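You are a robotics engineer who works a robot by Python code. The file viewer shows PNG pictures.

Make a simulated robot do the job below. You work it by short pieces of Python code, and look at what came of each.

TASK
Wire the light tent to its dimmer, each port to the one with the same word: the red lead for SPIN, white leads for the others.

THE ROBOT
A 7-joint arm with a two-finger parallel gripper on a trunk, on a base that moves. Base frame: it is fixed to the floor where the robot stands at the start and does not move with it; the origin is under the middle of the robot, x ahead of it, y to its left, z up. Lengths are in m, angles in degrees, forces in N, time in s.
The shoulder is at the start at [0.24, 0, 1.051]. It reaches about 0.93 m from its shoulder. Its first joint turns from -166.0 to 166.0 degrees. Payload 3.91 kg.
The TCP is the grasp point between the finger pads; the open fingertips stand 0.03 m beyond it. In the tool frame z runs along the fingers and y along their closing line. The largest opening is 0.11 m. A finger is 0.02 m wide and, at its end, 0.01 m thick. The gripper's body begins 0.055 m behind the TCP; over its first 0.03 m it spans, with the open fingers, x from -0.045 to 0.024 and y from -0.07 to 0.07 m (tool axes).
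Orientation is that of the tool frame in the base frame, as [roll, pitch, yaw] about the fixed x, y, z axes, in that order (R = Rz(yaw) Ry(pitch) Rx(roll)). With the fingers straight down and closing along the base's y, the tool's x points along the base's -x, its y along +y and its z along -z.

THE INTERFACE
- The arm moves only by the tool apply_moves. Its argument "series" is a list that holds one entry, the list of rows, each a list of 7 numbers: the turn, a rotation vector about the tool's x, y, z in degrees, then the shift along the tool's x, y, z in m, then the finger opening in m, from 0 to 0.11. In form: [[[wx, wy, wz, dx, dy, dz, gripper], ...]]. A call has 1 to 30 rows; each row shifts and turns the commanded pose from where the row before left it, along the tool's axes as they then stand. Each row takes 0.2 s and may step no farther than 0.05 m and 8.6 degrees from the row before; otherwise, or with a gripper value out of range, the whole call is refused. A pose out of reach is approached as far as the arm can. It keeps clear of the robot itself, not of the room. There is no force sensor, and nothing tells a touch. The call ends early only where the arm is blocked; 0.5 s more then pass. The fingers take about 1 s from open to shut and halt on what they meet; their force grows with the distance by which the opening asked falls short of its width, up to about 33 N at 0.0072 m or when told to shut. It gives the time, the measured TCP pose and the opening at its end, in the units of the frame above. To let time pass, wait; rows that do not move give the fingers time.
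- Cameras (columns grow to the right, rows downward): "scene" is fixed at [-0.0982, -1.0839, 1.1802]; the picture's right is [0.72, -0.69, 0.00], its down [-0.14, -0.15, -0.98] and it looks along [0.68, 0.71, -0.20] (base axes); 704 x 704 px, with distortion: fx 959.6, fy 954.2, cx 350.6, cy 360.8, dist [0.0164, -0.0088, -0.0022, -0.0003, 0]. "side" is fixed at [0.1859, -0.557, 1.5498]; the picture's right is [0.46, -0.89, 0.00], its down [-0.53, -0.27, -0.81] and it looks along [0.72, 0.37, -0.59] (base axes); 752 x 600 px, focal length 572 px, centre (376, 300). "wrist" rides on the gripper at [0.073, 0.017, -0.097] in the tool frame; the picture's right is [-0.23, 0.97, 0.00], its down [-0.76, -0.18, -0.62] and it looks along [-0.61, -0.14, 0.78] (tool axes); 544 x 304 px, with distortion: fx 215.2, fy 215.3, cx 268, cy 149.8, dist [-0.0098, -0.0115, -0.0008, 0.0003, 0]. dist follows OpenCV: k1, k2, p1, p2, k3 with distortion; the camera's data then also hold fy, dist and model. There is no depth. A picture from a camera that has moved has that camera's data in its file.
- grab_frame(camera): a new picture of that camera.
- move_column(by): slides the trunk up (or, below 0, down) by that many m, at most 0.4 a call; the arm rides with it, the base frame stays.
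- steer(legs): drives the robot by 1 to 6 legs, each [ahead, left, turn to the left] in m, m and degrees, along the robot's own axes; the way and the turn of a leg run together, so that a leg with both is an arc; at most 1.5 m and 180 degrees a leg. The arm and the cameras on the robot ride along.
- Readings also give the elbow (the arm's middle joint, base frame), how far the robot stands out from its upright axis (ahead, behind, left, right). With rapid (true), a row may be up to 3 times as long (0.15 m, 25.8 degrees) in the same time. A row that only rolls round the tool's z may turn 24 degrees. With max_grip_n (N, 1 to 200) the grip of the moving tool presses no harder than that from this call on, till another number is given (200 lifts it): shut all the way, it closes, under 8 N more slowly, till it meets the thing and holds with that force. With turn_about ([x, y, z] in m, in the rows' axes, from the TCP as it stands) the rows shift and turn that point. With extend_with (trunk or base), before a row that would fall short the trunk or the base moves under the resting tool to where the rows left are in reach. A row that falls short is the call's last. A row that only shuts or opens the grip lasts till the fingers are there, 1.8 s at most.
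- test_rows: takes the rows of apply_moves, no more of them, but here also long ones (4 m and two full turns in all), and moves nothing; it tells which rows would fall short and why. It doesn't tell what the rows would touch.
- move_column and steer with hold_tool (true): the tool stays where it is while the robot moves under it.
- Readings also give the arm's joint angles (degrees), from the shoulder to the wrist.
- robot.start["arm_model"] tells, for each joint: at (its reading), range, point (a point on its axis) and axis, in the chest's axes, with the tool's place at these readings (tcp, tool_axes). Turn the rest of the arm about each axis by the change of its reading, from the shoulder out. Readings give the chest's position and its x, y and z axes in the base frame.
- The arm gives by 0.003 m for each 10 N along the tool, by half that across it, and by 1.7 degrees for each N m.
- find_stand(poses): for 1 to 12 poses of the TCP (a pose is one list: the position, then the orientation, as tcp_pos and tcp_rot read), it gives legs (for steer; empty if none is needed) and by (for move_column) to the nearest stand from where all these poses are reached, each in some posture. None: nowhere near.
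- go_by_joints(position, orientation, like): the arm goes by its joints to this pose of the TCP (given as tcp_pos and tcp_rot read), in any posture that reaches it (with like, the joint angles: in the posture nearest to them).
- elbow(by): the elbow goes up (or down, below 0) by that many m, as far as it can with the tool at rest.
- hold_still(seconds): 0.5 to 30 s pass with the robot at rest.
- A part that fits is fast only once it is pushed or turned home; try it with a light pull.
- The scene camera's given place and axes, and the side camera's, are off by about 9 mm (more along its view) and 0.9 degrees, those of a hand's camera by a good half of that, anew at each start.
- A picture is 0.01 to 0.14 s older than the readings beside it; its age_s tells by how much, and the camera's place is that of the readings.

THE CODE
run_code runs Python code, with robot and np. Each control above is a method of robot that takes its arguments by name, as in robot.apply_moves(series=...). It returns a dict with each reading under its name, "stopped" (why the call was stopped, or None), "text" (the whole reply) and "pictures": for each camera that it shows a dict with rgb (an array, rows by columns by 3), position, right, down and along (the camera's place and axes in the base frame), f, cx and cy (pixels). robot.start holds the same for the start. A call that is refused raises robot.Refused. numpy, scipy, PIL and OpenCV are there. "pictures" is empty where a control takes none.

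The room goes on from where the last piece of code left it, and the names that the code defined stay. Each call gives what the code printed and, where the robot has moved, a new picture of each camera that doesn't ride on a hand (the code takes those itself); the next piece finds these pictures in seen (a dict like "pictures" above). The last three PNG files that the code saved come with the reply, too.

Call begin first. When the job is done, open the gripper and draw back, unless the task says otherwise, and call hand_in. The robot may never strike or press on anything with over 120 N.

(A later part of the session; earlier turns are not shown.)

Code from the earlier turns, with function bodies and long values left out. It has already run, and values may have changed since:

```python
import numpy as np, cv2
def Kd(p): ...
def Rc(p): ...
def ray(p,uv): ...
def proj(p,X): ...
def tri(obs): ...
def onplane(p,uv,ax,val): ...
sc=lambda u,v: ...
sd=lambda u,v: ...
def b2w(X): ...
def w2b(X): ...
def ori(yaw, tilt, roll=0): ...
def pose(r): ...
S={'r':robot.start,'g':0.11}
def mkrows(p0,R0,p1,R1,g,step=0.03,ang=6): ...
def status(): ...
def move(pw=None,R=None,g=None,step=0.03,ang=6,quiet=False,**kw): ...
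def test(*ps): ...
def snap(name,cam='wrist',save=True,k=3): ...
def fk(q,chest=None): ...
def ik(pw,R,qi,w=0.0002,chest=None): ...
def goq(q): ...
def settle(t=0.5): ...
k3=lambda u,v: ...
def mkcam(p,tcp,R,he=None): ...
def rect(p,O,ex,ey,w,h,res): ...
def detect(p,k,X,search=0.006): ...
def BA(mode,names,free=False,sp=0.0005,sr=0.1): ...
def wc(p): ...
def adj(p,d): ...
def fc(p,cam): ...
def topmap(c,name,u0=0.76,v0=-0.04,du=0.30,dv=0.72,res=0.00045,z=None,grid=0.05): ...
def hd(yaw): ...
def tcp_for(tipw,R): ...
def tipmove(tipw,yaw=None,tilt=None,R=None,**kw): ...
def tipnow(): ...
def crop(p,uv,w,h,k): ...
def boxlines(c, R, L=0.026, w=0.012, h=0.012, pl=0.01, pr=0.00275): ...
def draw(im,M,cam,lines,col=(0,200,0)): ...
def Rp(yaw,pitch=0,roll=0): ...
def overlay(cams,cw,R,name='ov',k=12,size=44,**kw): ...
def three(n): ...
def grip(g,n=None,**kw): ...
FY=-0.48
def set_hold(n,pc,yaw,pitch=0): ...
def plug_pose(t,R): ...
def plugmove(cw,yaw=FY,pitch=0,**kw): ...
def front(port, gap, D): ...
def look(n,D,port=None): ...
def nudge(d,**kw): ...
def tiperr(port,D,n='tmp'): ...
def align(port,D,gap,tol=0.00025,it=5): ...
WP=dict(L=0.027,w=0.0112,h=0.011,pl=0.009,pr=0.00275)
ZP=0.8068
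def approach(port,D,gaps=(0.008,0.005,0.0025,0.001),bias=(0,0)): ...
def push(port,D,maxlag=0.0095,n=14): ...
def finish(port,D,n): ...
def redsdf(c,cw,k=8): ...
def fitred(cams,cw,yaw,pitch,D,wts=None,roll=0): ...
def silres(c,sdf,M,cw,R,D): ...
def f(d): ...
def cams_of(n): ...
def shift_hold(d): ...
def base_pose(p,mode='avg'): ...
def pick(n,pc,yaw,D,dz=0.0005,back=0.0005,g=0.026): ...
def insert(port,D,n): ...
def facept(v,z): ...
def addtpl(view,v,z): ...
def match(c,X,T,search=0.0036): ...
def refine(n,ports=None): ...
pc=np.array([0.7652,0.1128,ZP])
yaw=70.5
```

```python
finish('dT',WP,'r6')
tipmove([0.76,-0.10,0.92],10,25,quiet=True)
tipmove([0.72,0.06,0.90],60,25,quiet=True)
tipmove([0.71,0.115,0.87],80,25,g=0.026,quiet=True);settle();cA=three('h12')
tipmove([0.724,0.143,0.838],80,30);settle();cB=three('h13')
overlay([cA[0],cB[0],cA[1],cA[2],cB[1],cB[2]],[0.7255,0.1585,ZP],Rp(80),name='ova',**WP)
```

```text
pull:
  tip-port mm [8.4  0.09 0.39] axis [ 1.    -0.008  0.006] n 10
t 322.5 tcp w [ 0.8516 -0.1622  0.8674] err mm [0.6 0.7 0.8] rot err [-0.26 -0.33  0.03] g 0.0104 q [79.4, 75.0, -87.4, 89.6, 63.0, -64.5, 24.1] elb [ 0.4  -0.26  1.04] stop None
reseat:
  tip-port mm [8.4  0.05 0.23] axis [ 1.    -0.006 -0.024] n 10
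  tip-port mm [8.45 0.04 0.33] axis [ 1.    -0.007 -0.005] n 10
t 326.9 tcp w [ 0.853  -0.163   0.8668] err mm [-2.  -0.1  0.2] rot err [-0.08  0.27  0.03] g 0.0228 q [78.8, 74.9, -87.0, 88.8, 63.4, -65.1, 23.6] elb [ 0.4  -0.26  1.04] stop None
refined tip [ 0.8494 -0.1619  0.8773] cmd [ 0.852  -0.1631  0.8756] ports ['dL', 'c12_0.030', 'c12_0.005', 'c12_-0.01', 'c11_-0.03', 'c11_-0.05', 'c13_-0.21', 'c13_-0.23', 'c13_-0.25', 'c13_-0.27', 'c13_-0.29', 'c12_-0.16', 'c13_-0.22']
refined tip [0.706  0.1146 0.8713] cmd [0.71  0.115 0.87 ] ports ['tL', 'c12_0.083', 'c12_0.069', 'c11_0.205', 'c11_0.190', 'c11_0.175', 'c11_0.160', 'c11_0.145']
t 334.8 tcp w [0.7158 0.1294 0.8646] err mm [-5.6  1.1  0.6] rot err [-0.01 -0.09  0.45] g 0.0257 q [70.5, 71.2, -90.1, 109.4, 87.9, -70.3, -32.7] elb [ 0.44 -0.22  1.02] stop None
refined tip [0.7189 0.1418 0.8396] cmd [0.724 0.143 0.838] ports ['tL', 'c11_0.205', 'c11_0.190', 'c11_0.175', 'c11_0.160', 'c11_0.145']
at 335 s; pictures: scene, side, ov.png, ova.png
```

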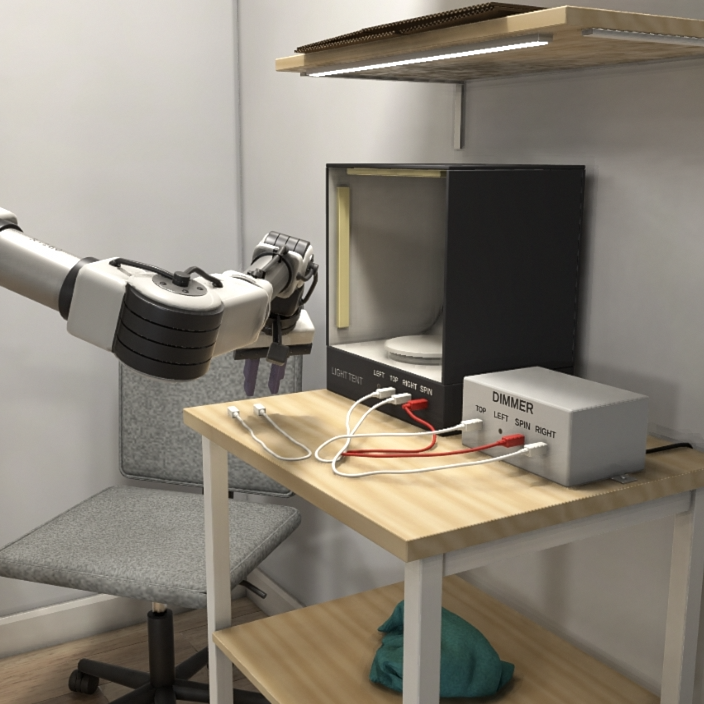

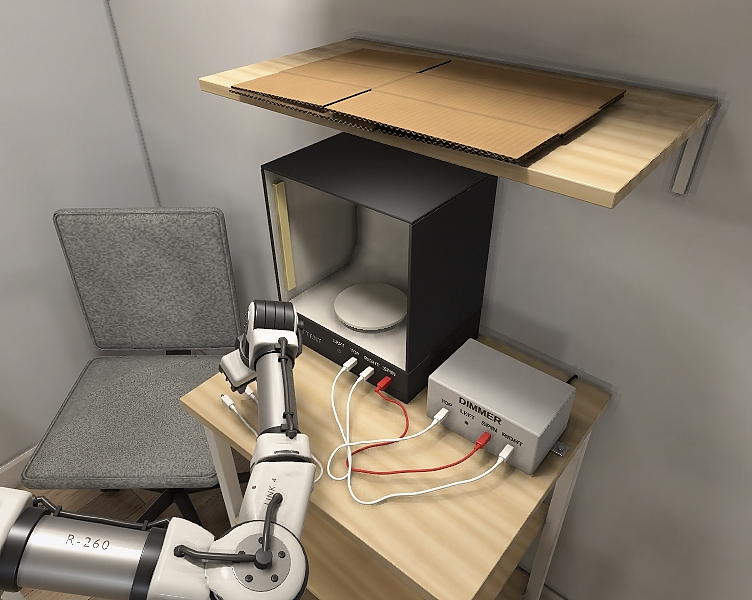

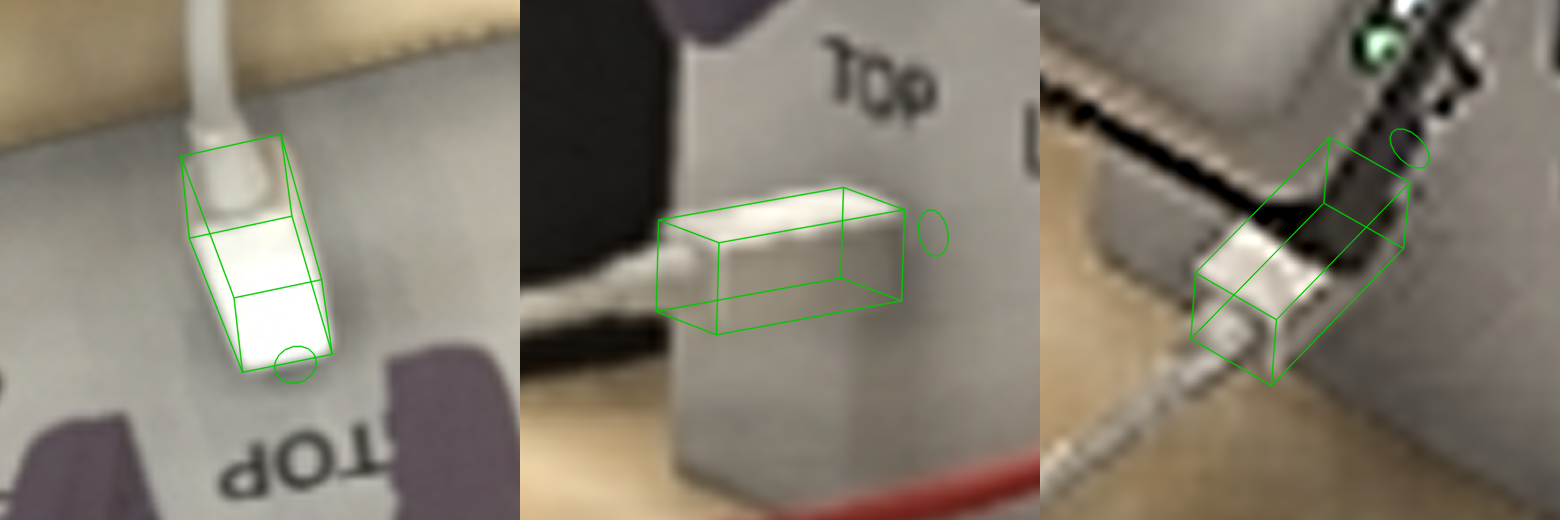

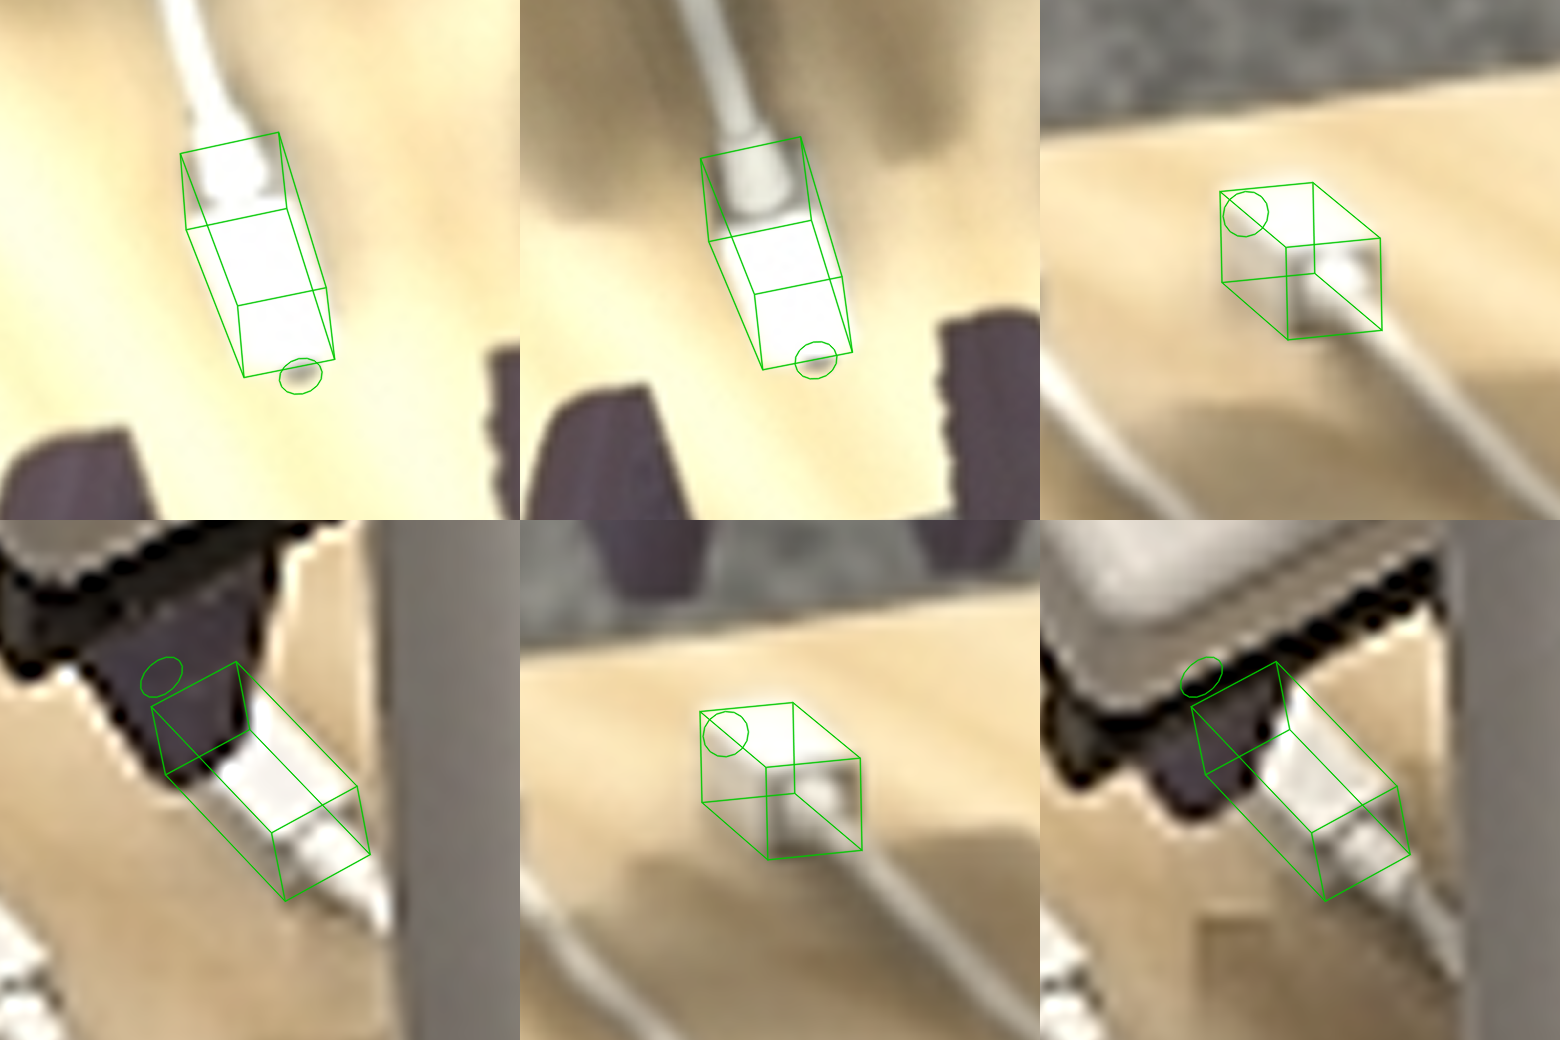

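```python
S['p']=S['p']+w2b([-0.0035,-0.0005,0.001])
pc=np.array([0.7252,0.1582,ZP]);yaw=78.5
pick('g8',pc,yaw,WP)
plugmove([0.728,0.158,0.825],78,0,step=0.008,quiet=True)
plugmove([0.78,0.115,0.865],55,0,step=0.012,quiet=True)
plugmove([0.808,0.03,0.915],30,0,step=0.012,quiet=True)
plugmove([0.82,-0.07,0.935],5,0,step=0.012);settle()
snap('w')
```

```text
offset [-0.2228 -0.4645 -0.5797] ['c11_0.205', 'c11_0.190', 'c11_0.175', 'c11_0.160', 'c11_0.145']
offset [ 0.0553  0.2104 -0.4547] ['c11_0.205', 'c11_0.190', 'c11_0.175', 'c11_0.160', 'c11_0.145']
t 340.8 tcp w [0.7221 0.143  0.834 ] err mm [-0.   0.   0.2] rot err [ 0.08 -0.1   0.35] g 0.0106 q [68.7, 68.6, -92.5, 107.5, 83.8, -67.9, -31.2] elb [ 0.45 -0.21  1.  ] stop None
refined tip [0.7257 0.1568 0.808 ] cmd [0.7251 0.1577 0.8078] ports ['c11_0.205', 'c11_0.190', 'c11_0.175', 'c11_0.160', 'c11_0.145']
plug centre in tool [-0.0005  0.0007  0.0316]
t 347.9 tcp w [ 0.8068 -0.0724  0.9616] err mm [ 3.1 -1.  -0.5] rot err [ 0.09 -0.07  0.45] g 0.0106 q [79.6, 79.7, -80.8, 106.7, 66.8, -75.8, 32.1] elb [ 0.4  -0.27  1.07] stop None
at 348 s; pictures: scene, side, ov_grip.png, w.png
```

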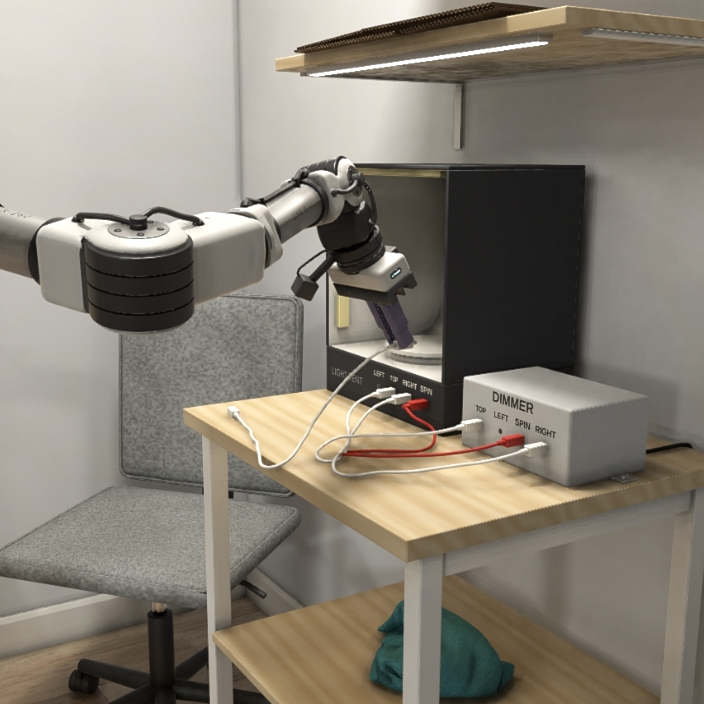

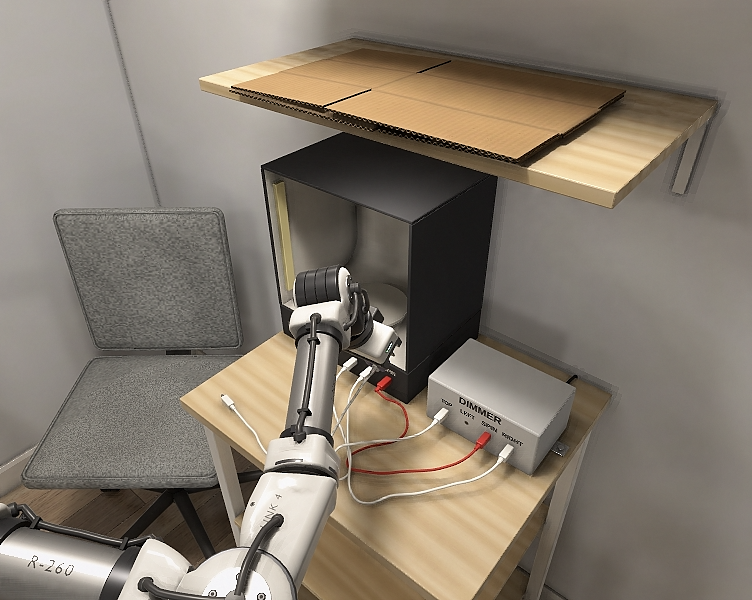

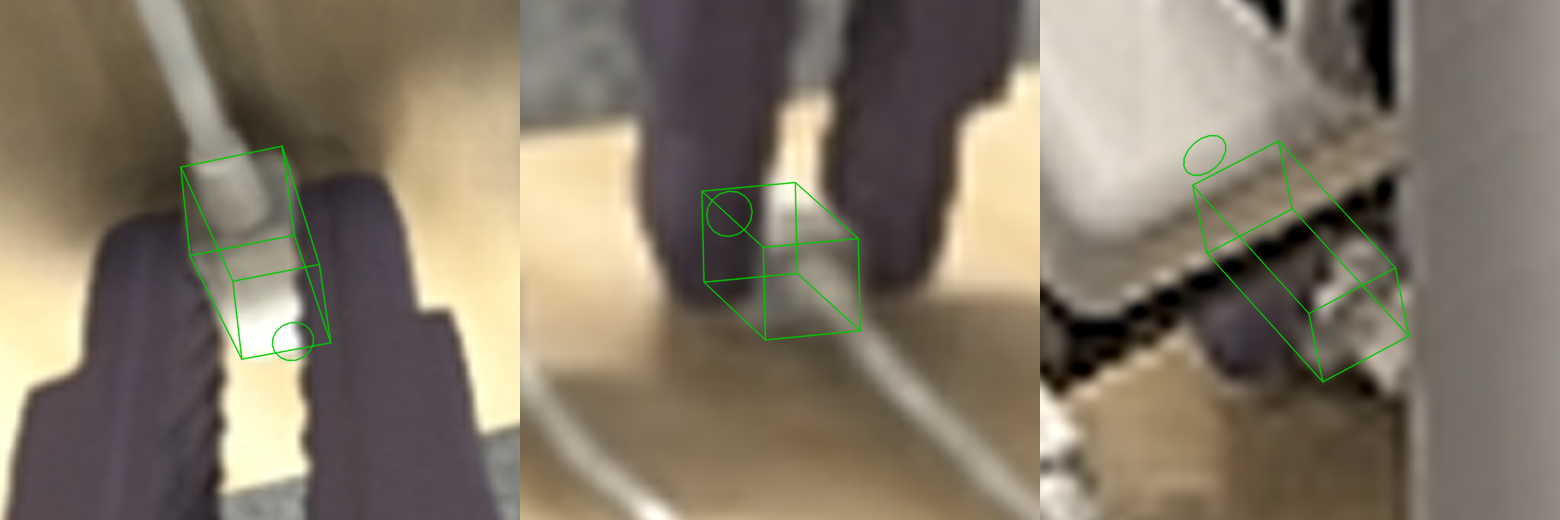

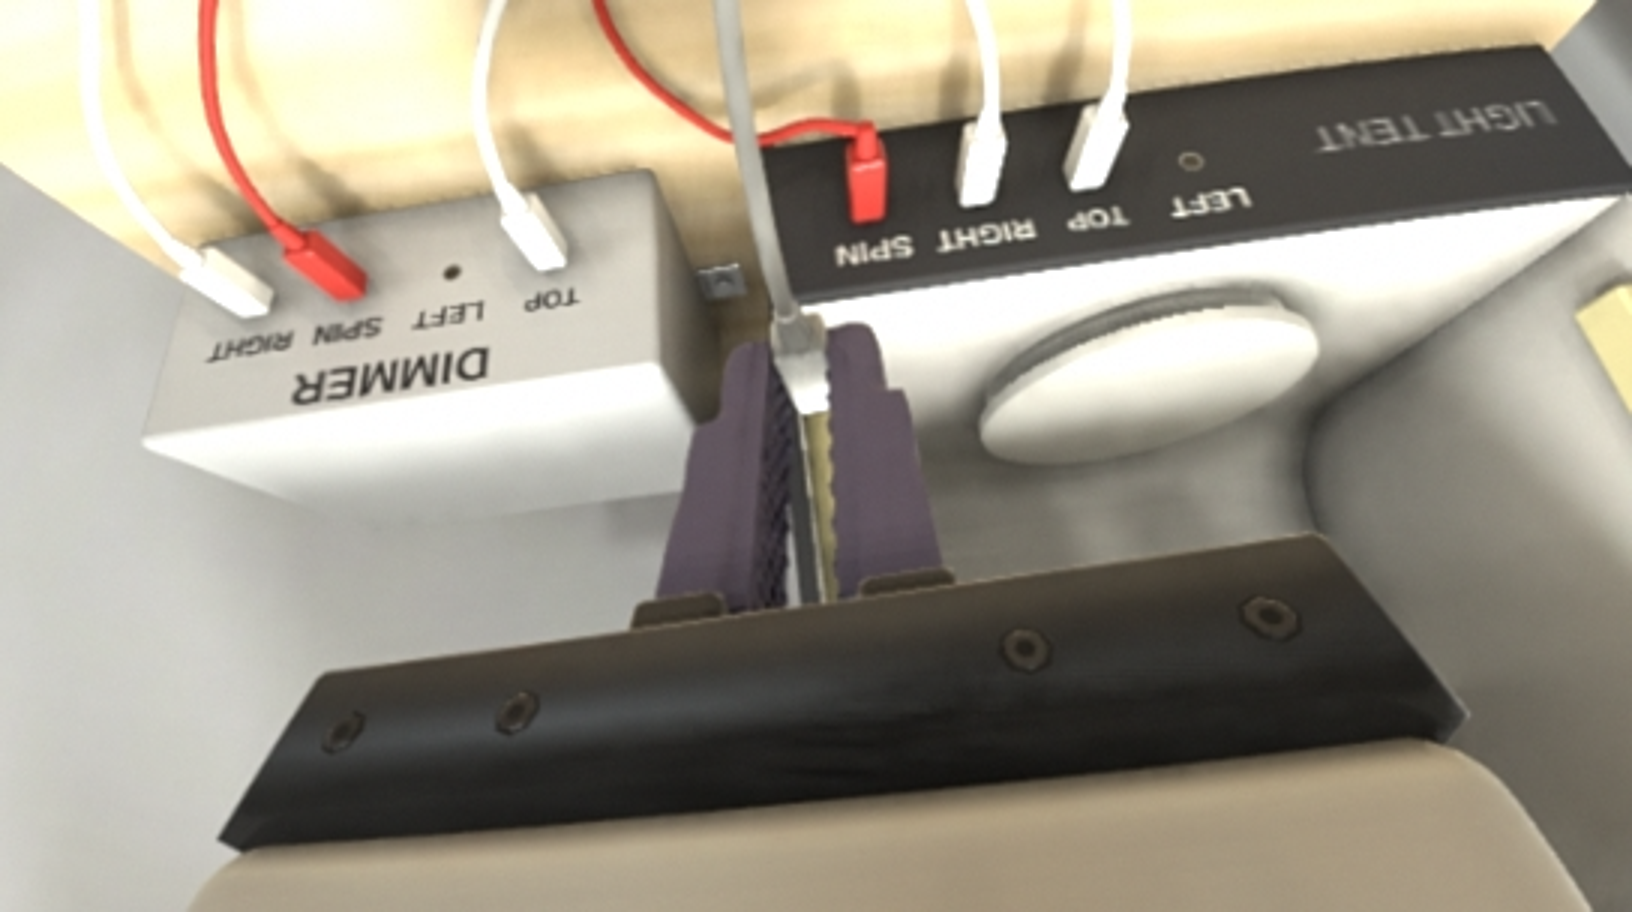

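```python
plugmove([0.828,-0.16,0.915],0,0,step=0.012,quiet=True)
plugmove([0.834,-0.203,0.88],FY,0,step=0.01,quiet=True)
plugmove(front('dL',0.018,WP),step=0.008);settle()
cs=look('m5',WP,'dL');snap('w')
```

```text
t 353.4 tcp w [ 0.8251 -0.2017  0.8671] err mm [ 2.1  1.2 -0.5] rot err [0.   0.03 0.38] g 0.0106 q [84.8, 73.3, -85.8, 90.9, 64.2, -65.6, 18.3] elb [ 0.37 -0.27  1.03] stop None
refined tip [ 0.8407 -0.2012  0.8418] cmd [ 0.8381 -0.203   0.8417] ports ['c11_-0.03', 'c11_-0.05', 'c13_-0.27', 'c13_-0.29', 'c12_-0.15', 'c12_-0.16']
pin tip - port (mm) [-15.33   2.08   0.15] axis [ 1.     -0.0018 -0.0005]
at 354 s; pictures: scene, side, ov.png, w.png
```

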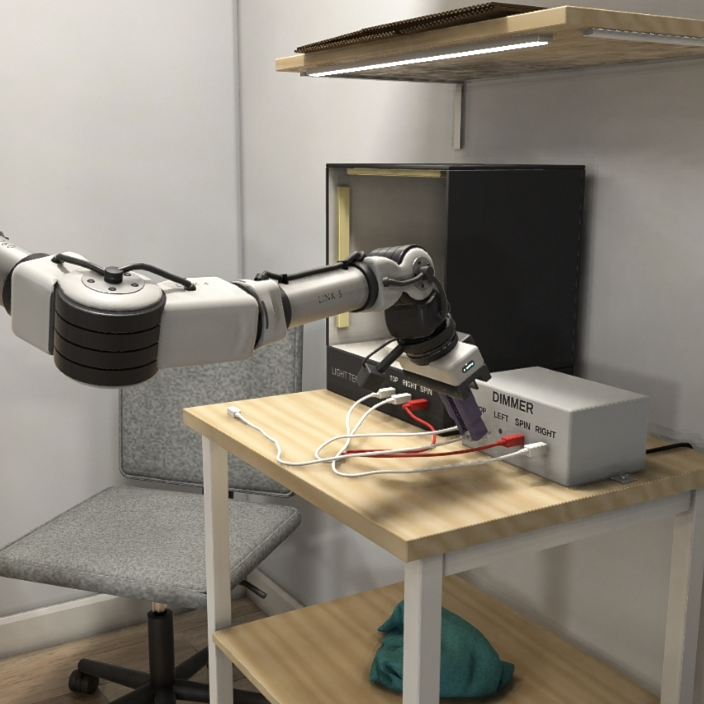

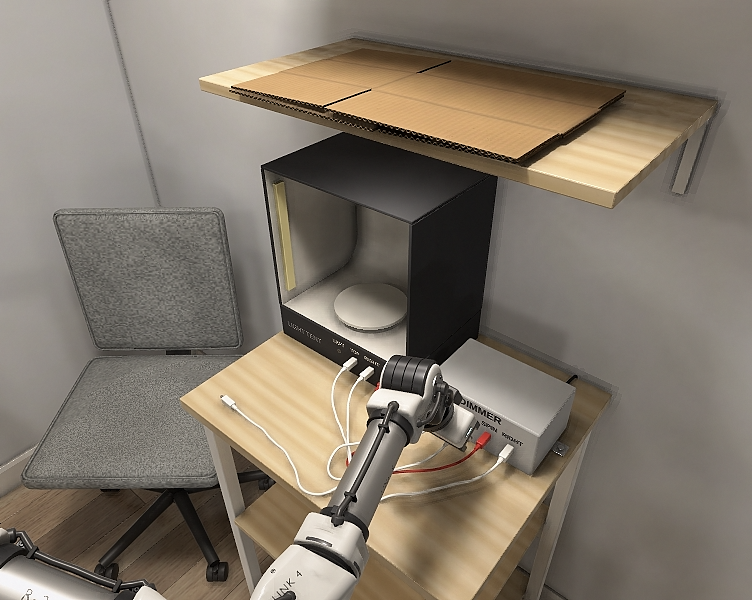

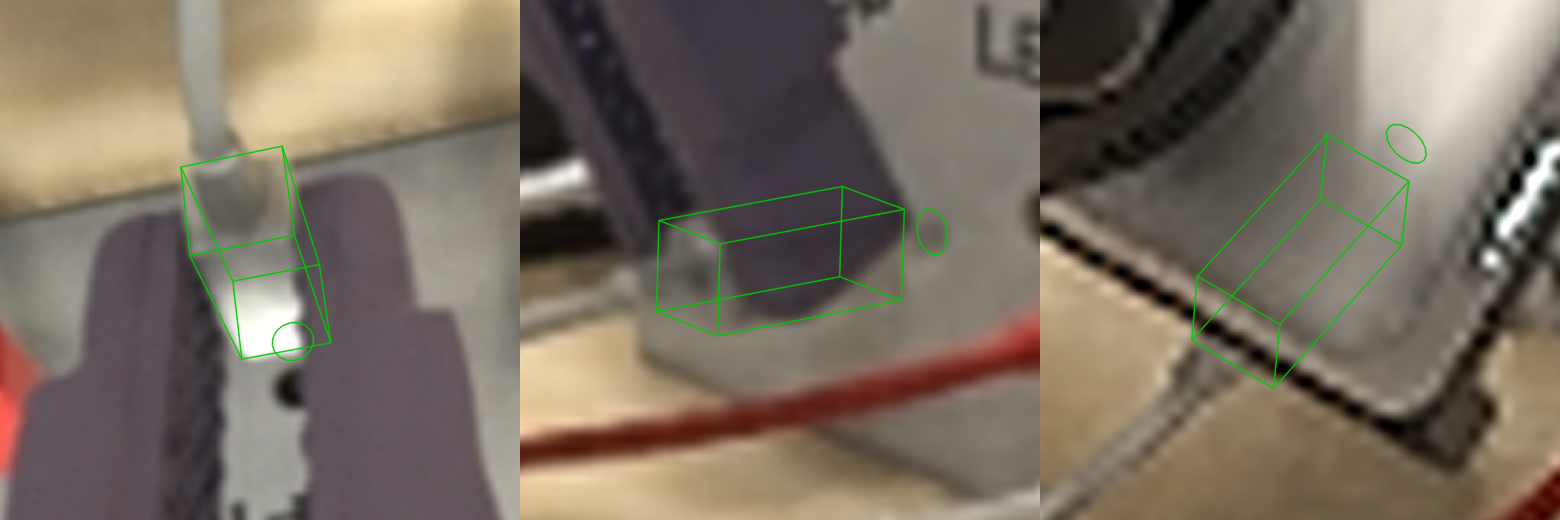

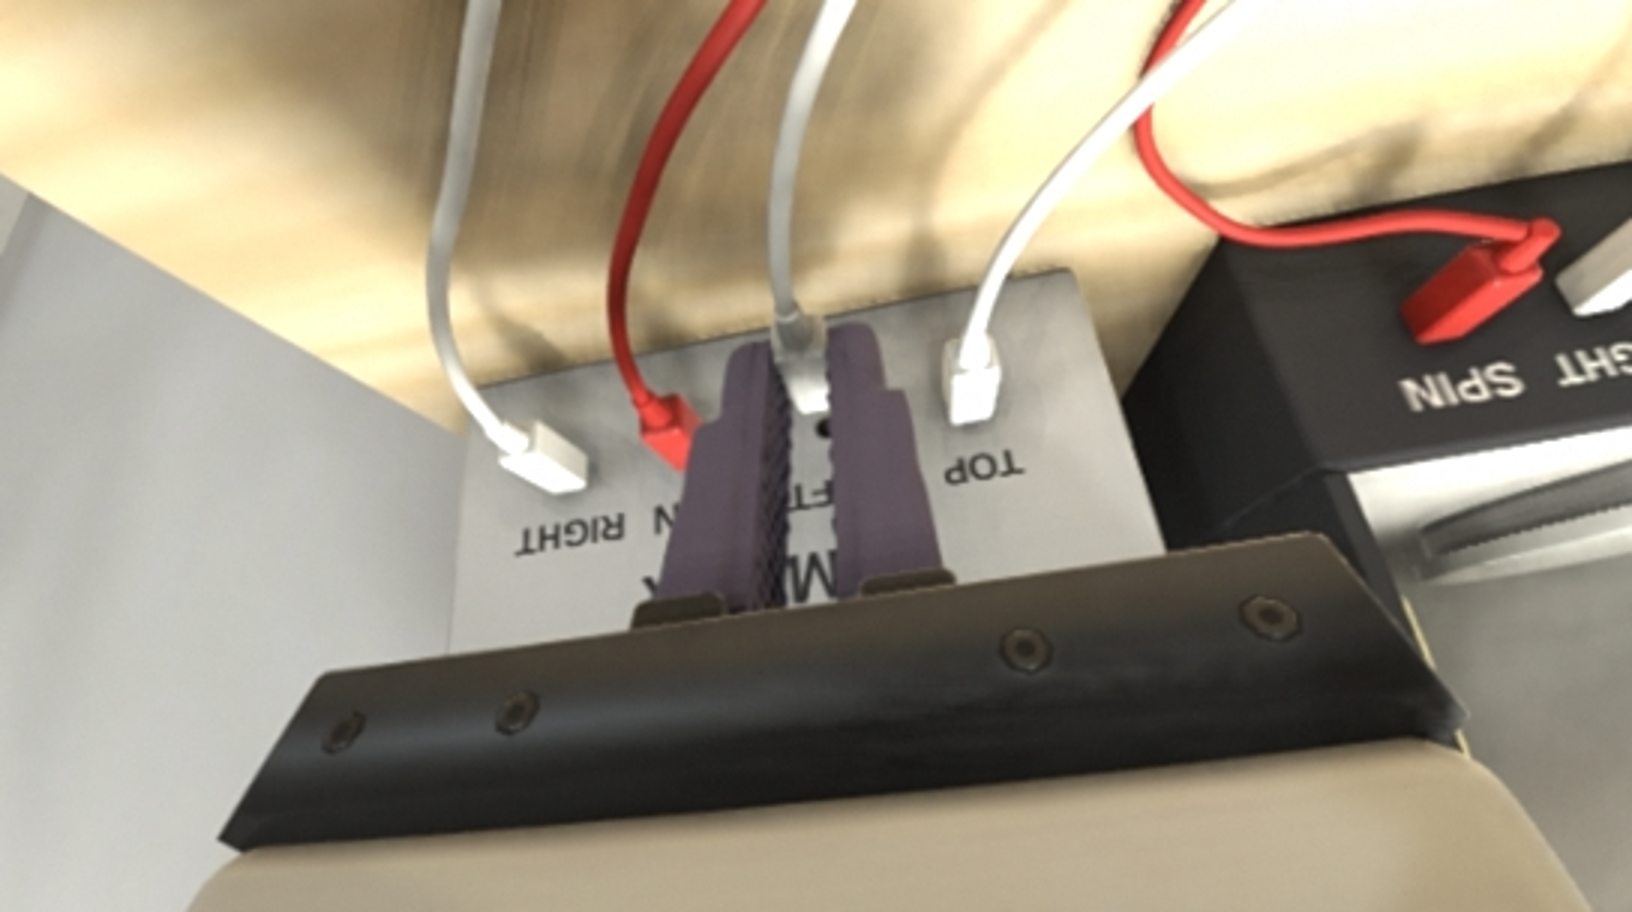

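```python
FREE=['tL']
S['p']=S['p']+w2b([0.0025,0.0015,0.0])
e=insert('dL',WP,'i13')
```

```text
t 354.3 tcp w [ 0.8268 -0.2029  0.8679] err mm [-0.2 -0.1  0.3] rot err [0.09 0.13 0.53] g 0.0106 q [84.7, 73.3, -85.7, 90.4, 64.4, -65.6, 17.9] elb [ 0.37 -0.27  1.03] stop None
  tip-port mm [-14.08   0.1    0.11] axis [ 1.    -0.002 -0.001] n 6
  tip-port mm [-9.26  0.06 -0.09] axis [ 1.    -0.002 -0.002] n 6
  tip-port mm [-6.43 -0.24  0.18] axis [ 1.    -0.002 -0.003] n 6
  tip-port mm [-3.02  0.4   0.11] axis [ 1.    -0.002  0.   ] n 6
  tip-port mm [-0.96  0.05  0.36] axis [ 1.    -0.003 -0.   ] n 6
  tip-port mm [-0.96  0.05  0.36] axis [ 1.    -0.003 -0.   ] n 6
  tip-port mm [-0.07 -0.02  0.28] axis [ 1.  0. -0.] n 6
  tip-port mm [ 1.88 -0.02  0.35] axis [ 1.    -0.001 -0.006] n 7
  tip-port mm [ 3.16 -0.03  0.34] axis [ 1.    -0.001 -0.01 ] n 7
  tip-port mm [6.13 0.02 0.36] axis [ 1.    -0.003 -0.011] n 5
  tip-port mm [7.96 0.02 0.31] axis [ 1.    -0.003 -0.011] n 5
  tip-port mm [ 8.02 -0.04  0.25] axis [ 1.    -0.002 -0.018] n 5
  tip-port mm [ 8.   -0.01  0.23] axis [ 1.    -0.002 -0.024] n 6
  tip-port mm [ 7.99 -0.    0.2 ] axis [ 1.    -0.002 -0.03 ] n 5
depth 0.007988546105862878 lag 0.011050264963966985
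t 370.0 tcp w [ 0.8492 -0.204   0.8688] err mm [-10.4  -0.9   1.4] rot err [0.27 1.73 0.53] g 0.0106 q [79.8, 74.7, -84.9, 83.7, 67.0, -65.9, 16.0] elb [ 0.4  -0.26  1.04] stop None
refined tip [ 0.8641 -0.2033  0.8426] cmd [ 0.8746 -0.2033  0.8414] ports ['c11_-0.05', 'c13_-0.25', 'c13_-0.27', 'c13_-0.29', 'c12_-0.15']
pin tip - port (mm) [ 7.99 -0.    0.2 ] axis [ 0.9996 -0.0017 -0.0296]
at 370 s; pictures: scene, side, ov.png, w.png
```

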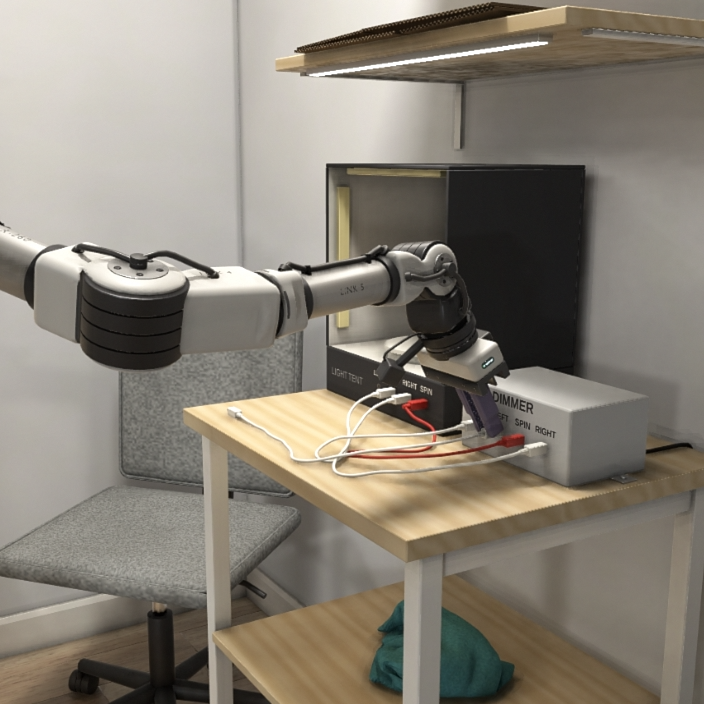

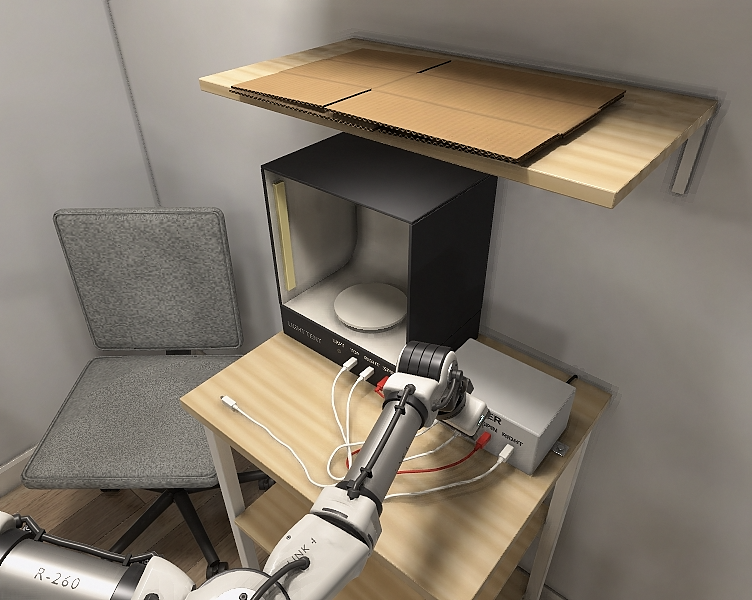

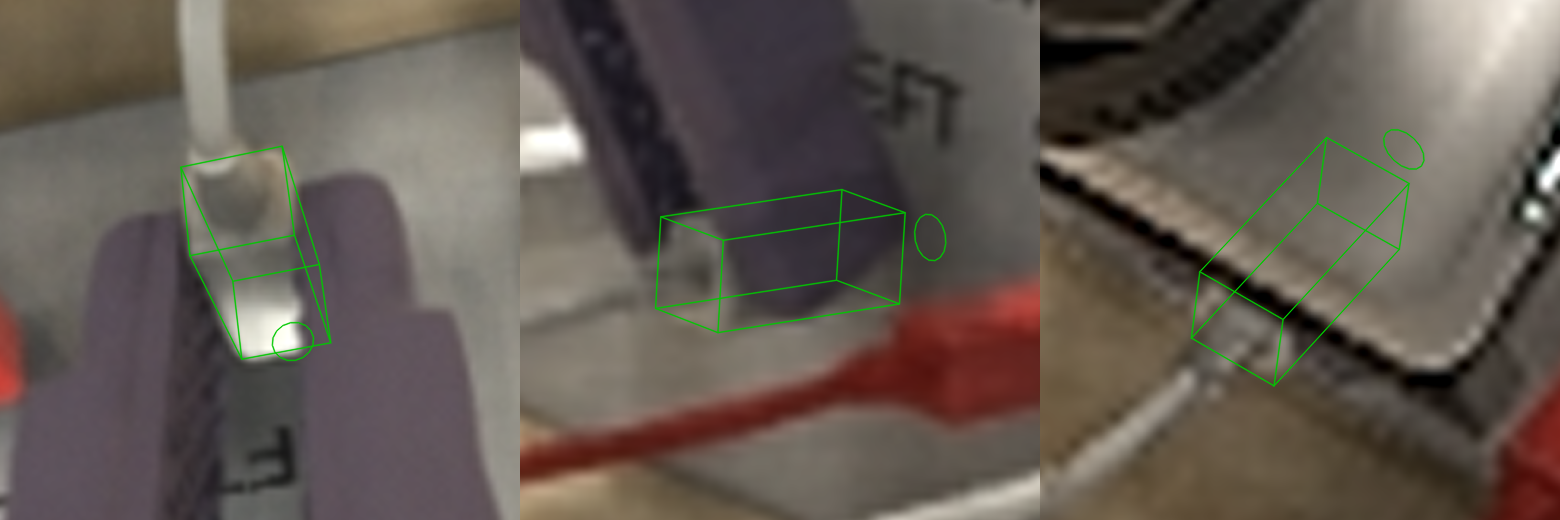

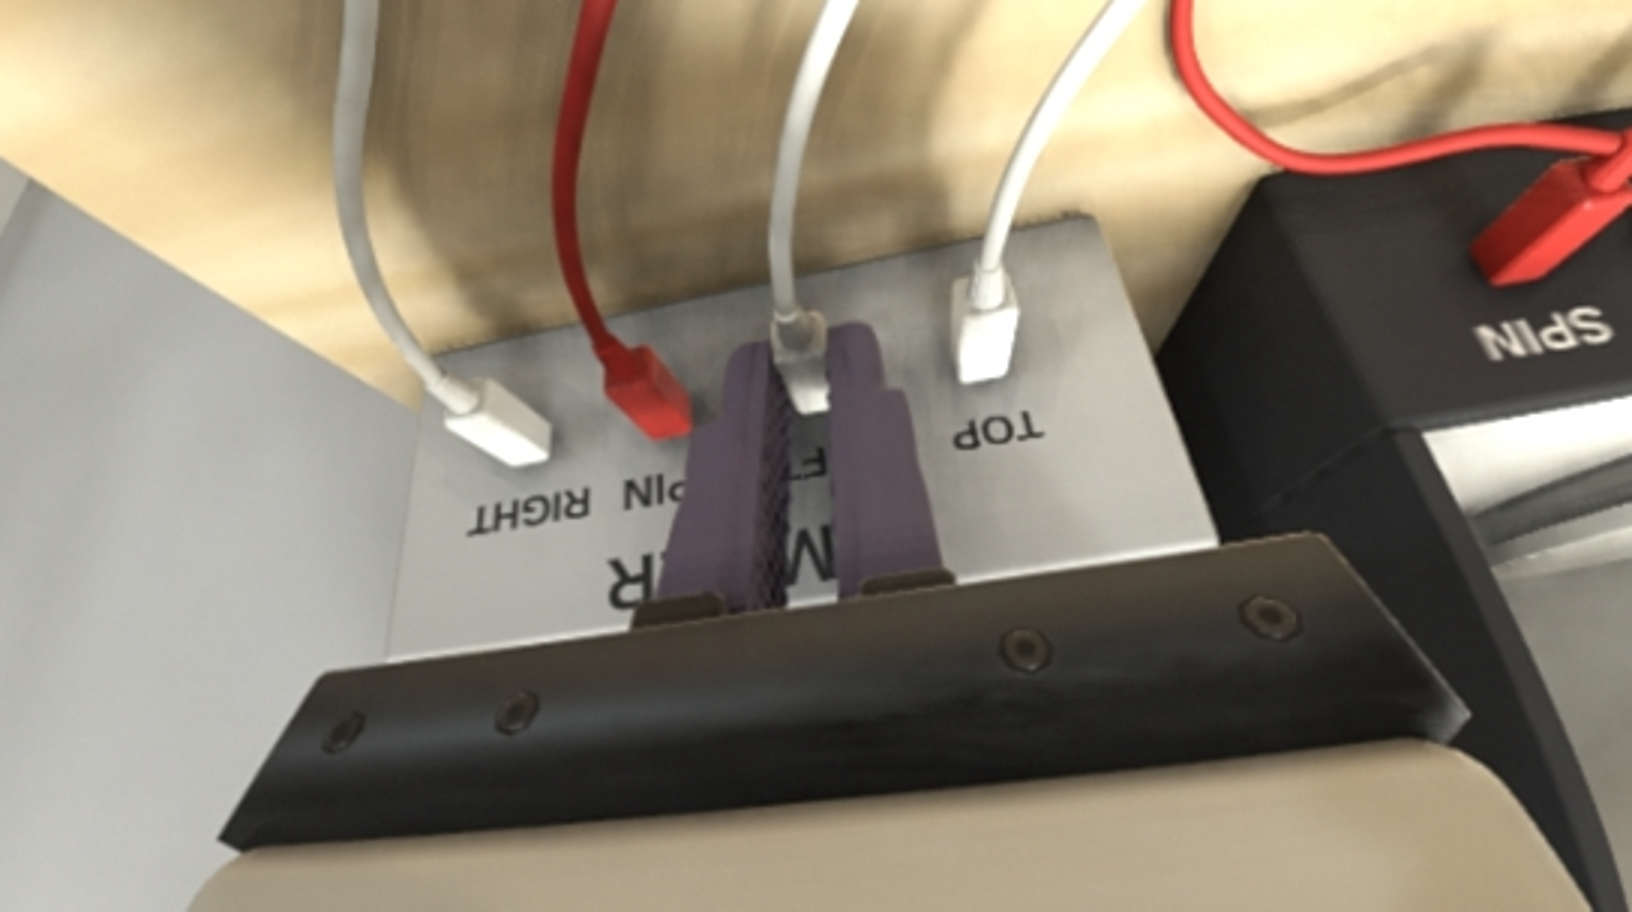

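```python
finish('dL',WP,'r7')
tipmove([0.76,-0.12,0.92],10,25,quiet=True)
tipmove([0.70,0.06,0.90],65,25,quiet=True)
tipmove([0.685,0.115,0.87],90,25,g=0.026,quiet=True);settle();cA=three('h14')
topmap(cA[0],'map',0.69,0.15,0.12,0.16,0.00015,z=ZP+0.0055,grid=0.01);
```

```text
pull:
  tip-port mm [7.93 0.08 0.37] axis [ 1.    -0.003  0.01 ] n 5
t 371.6 tcp w [ 0.8496 -0.2039  0.867 ] err mm [ 3.  -0.9 -0.4] rot err [-0.09 -0.57  0.33] g 0.0106 q [81.4, 73.8, -85.0, 86.0, 64.9, -64.3, 16.9] elb [ 0.39 -0.26  1.03] stop None
reseat:
  tip-port mm [8.02 0.04 0.21] axis [ 1.    -0.002 -0.023] n 5
  tip-port mm [8.01 0.01 0.27] axis [ 1.    -0.001 -0.007] n 5
t 376.3 tcp w [ 0.8508 -0.2041  0.8664] err mm [ 0.2 -1.  -1. ] rot err [-0.17 -0.07  0.48] g 0.0228 q [80.8, 73.7, -84.7, 85.1, 65.0, -64.7, 16.4] elb [ 0.39 -0.26  1.03] stop None
refined tip [ 0.8485 -0.2032  0.8769] cmd [ 0.8476 -0.2032  0.8764] ports ['c12_-0.01', 'c11_-0.03', 'c11_-0.05', 'c13_-0.21', 'c13_-0.25', 'c13_-0.27', 'c13_-0.29', 'c12_-0.15', 'c12_-0.16', 'c13_-0.20']
refined tip [0.6831 0.1118 0.8705] cmd [0.685 0.115 0.87 ] ports ['tL', 'c11_0.205', 'c11_0.190', 'c11_0.175', 'c11_0.160', 'c11_0.145']
at 384 s; pictures: scene, side, ov.png, map.png
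```

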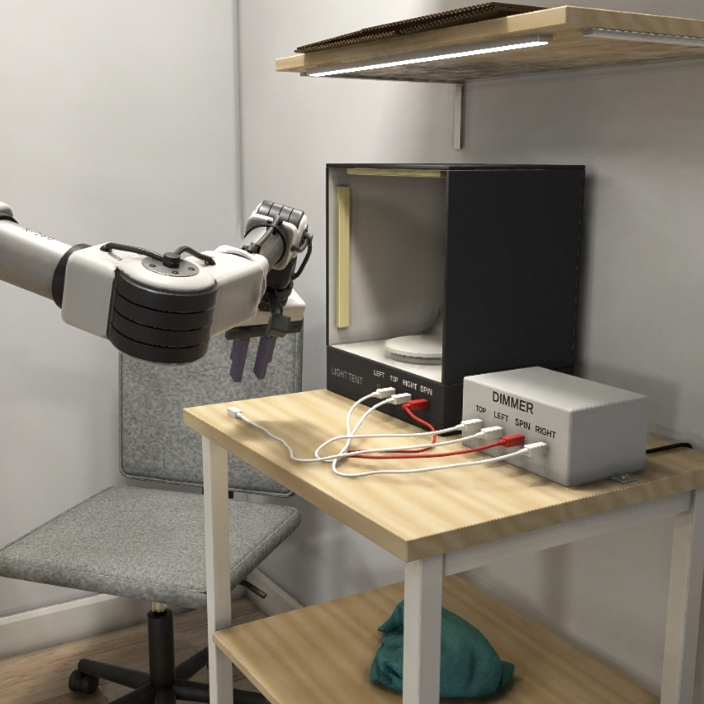

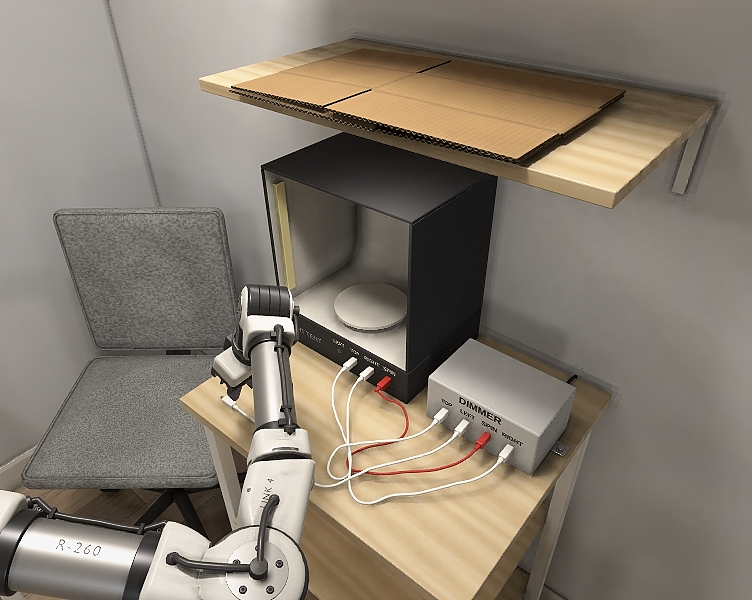

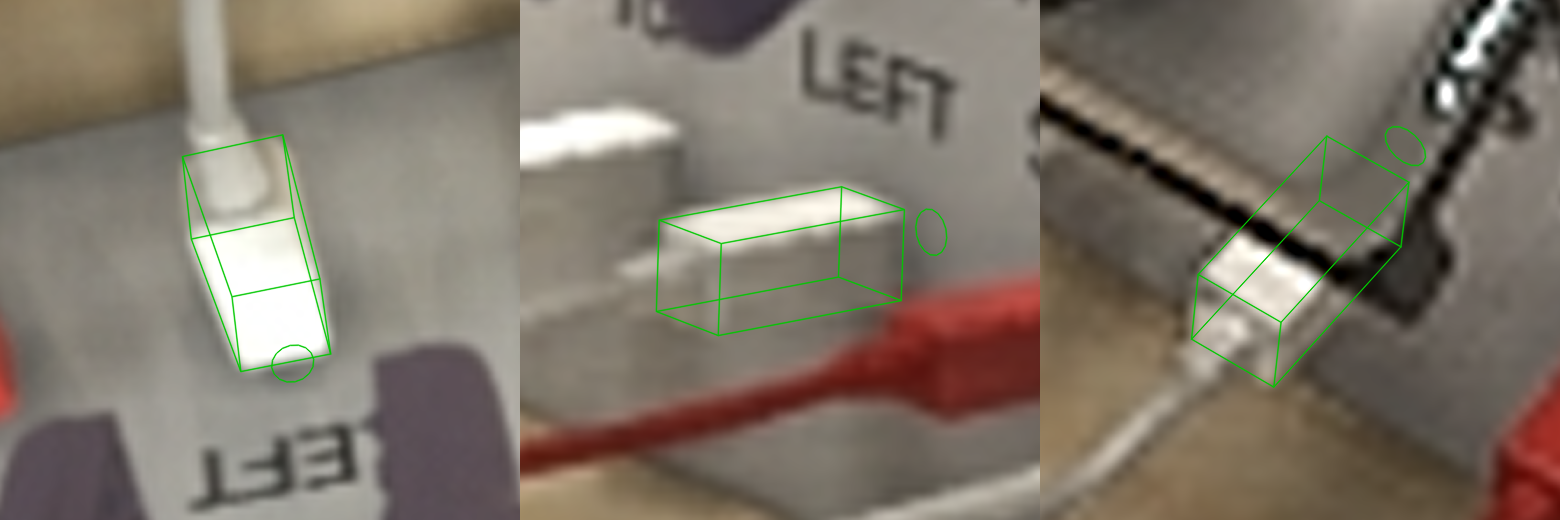

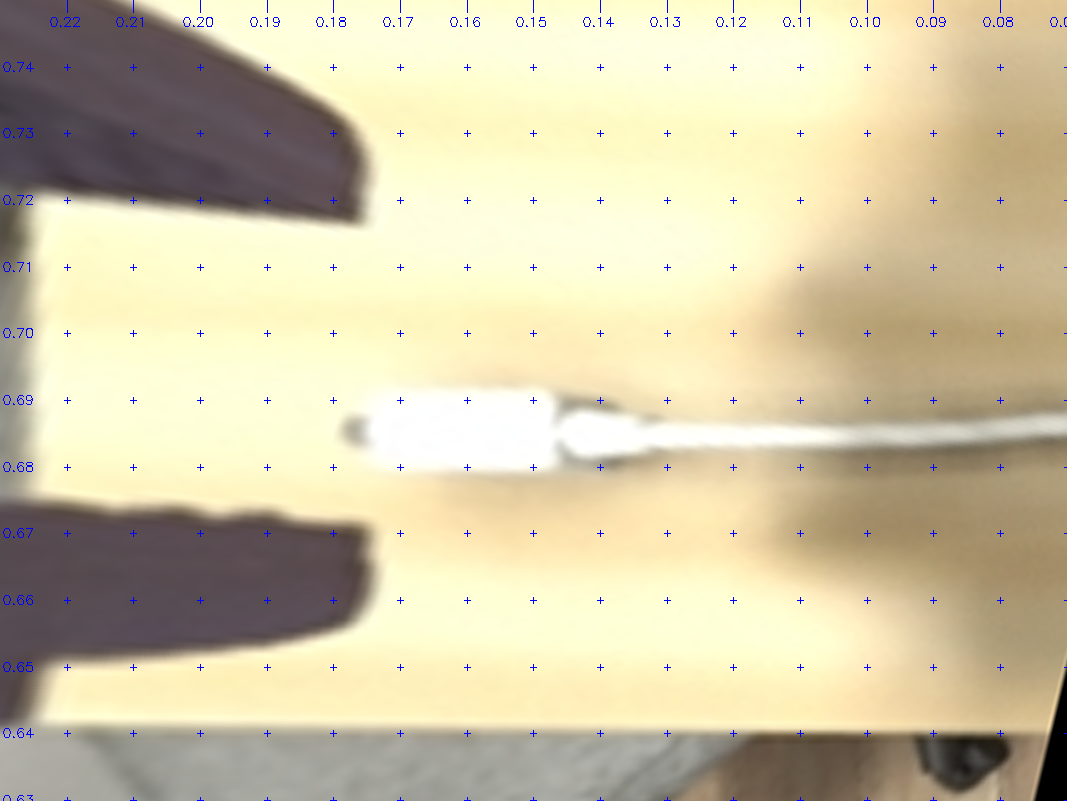

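```python
tipmove([0.687,0.148,0.838],90,30);settle();cB=three('h15')
overlay([cA[0],cB[0],cA[1],cA[2],cB[1],cB[2]],[0.6855,0.1618,ZP],Rp(90),name='ova',**WP)
```

```text
t 384.7 tcp w [0.6854 0.1318 0.8646] err mm [-1.6 -1.2  0.6] rot err [-0.2  -0.09  0.35] g 0.026 q [71.9, 69.5, -89.9, 112.2, 90.1, -74.7, -41.0] elb [ 0.43 -0.22  1.  ] stop None
refined tip [0.6856 0.1457 0.8381] cmd [0.687 0.148 0.838] ports ['c11_0.205', 'c11_0.190', 'c11_0.175', 'c11_0.160', 'c11_0.145']
at 385 s; pictures: scene, side, ova.png
```

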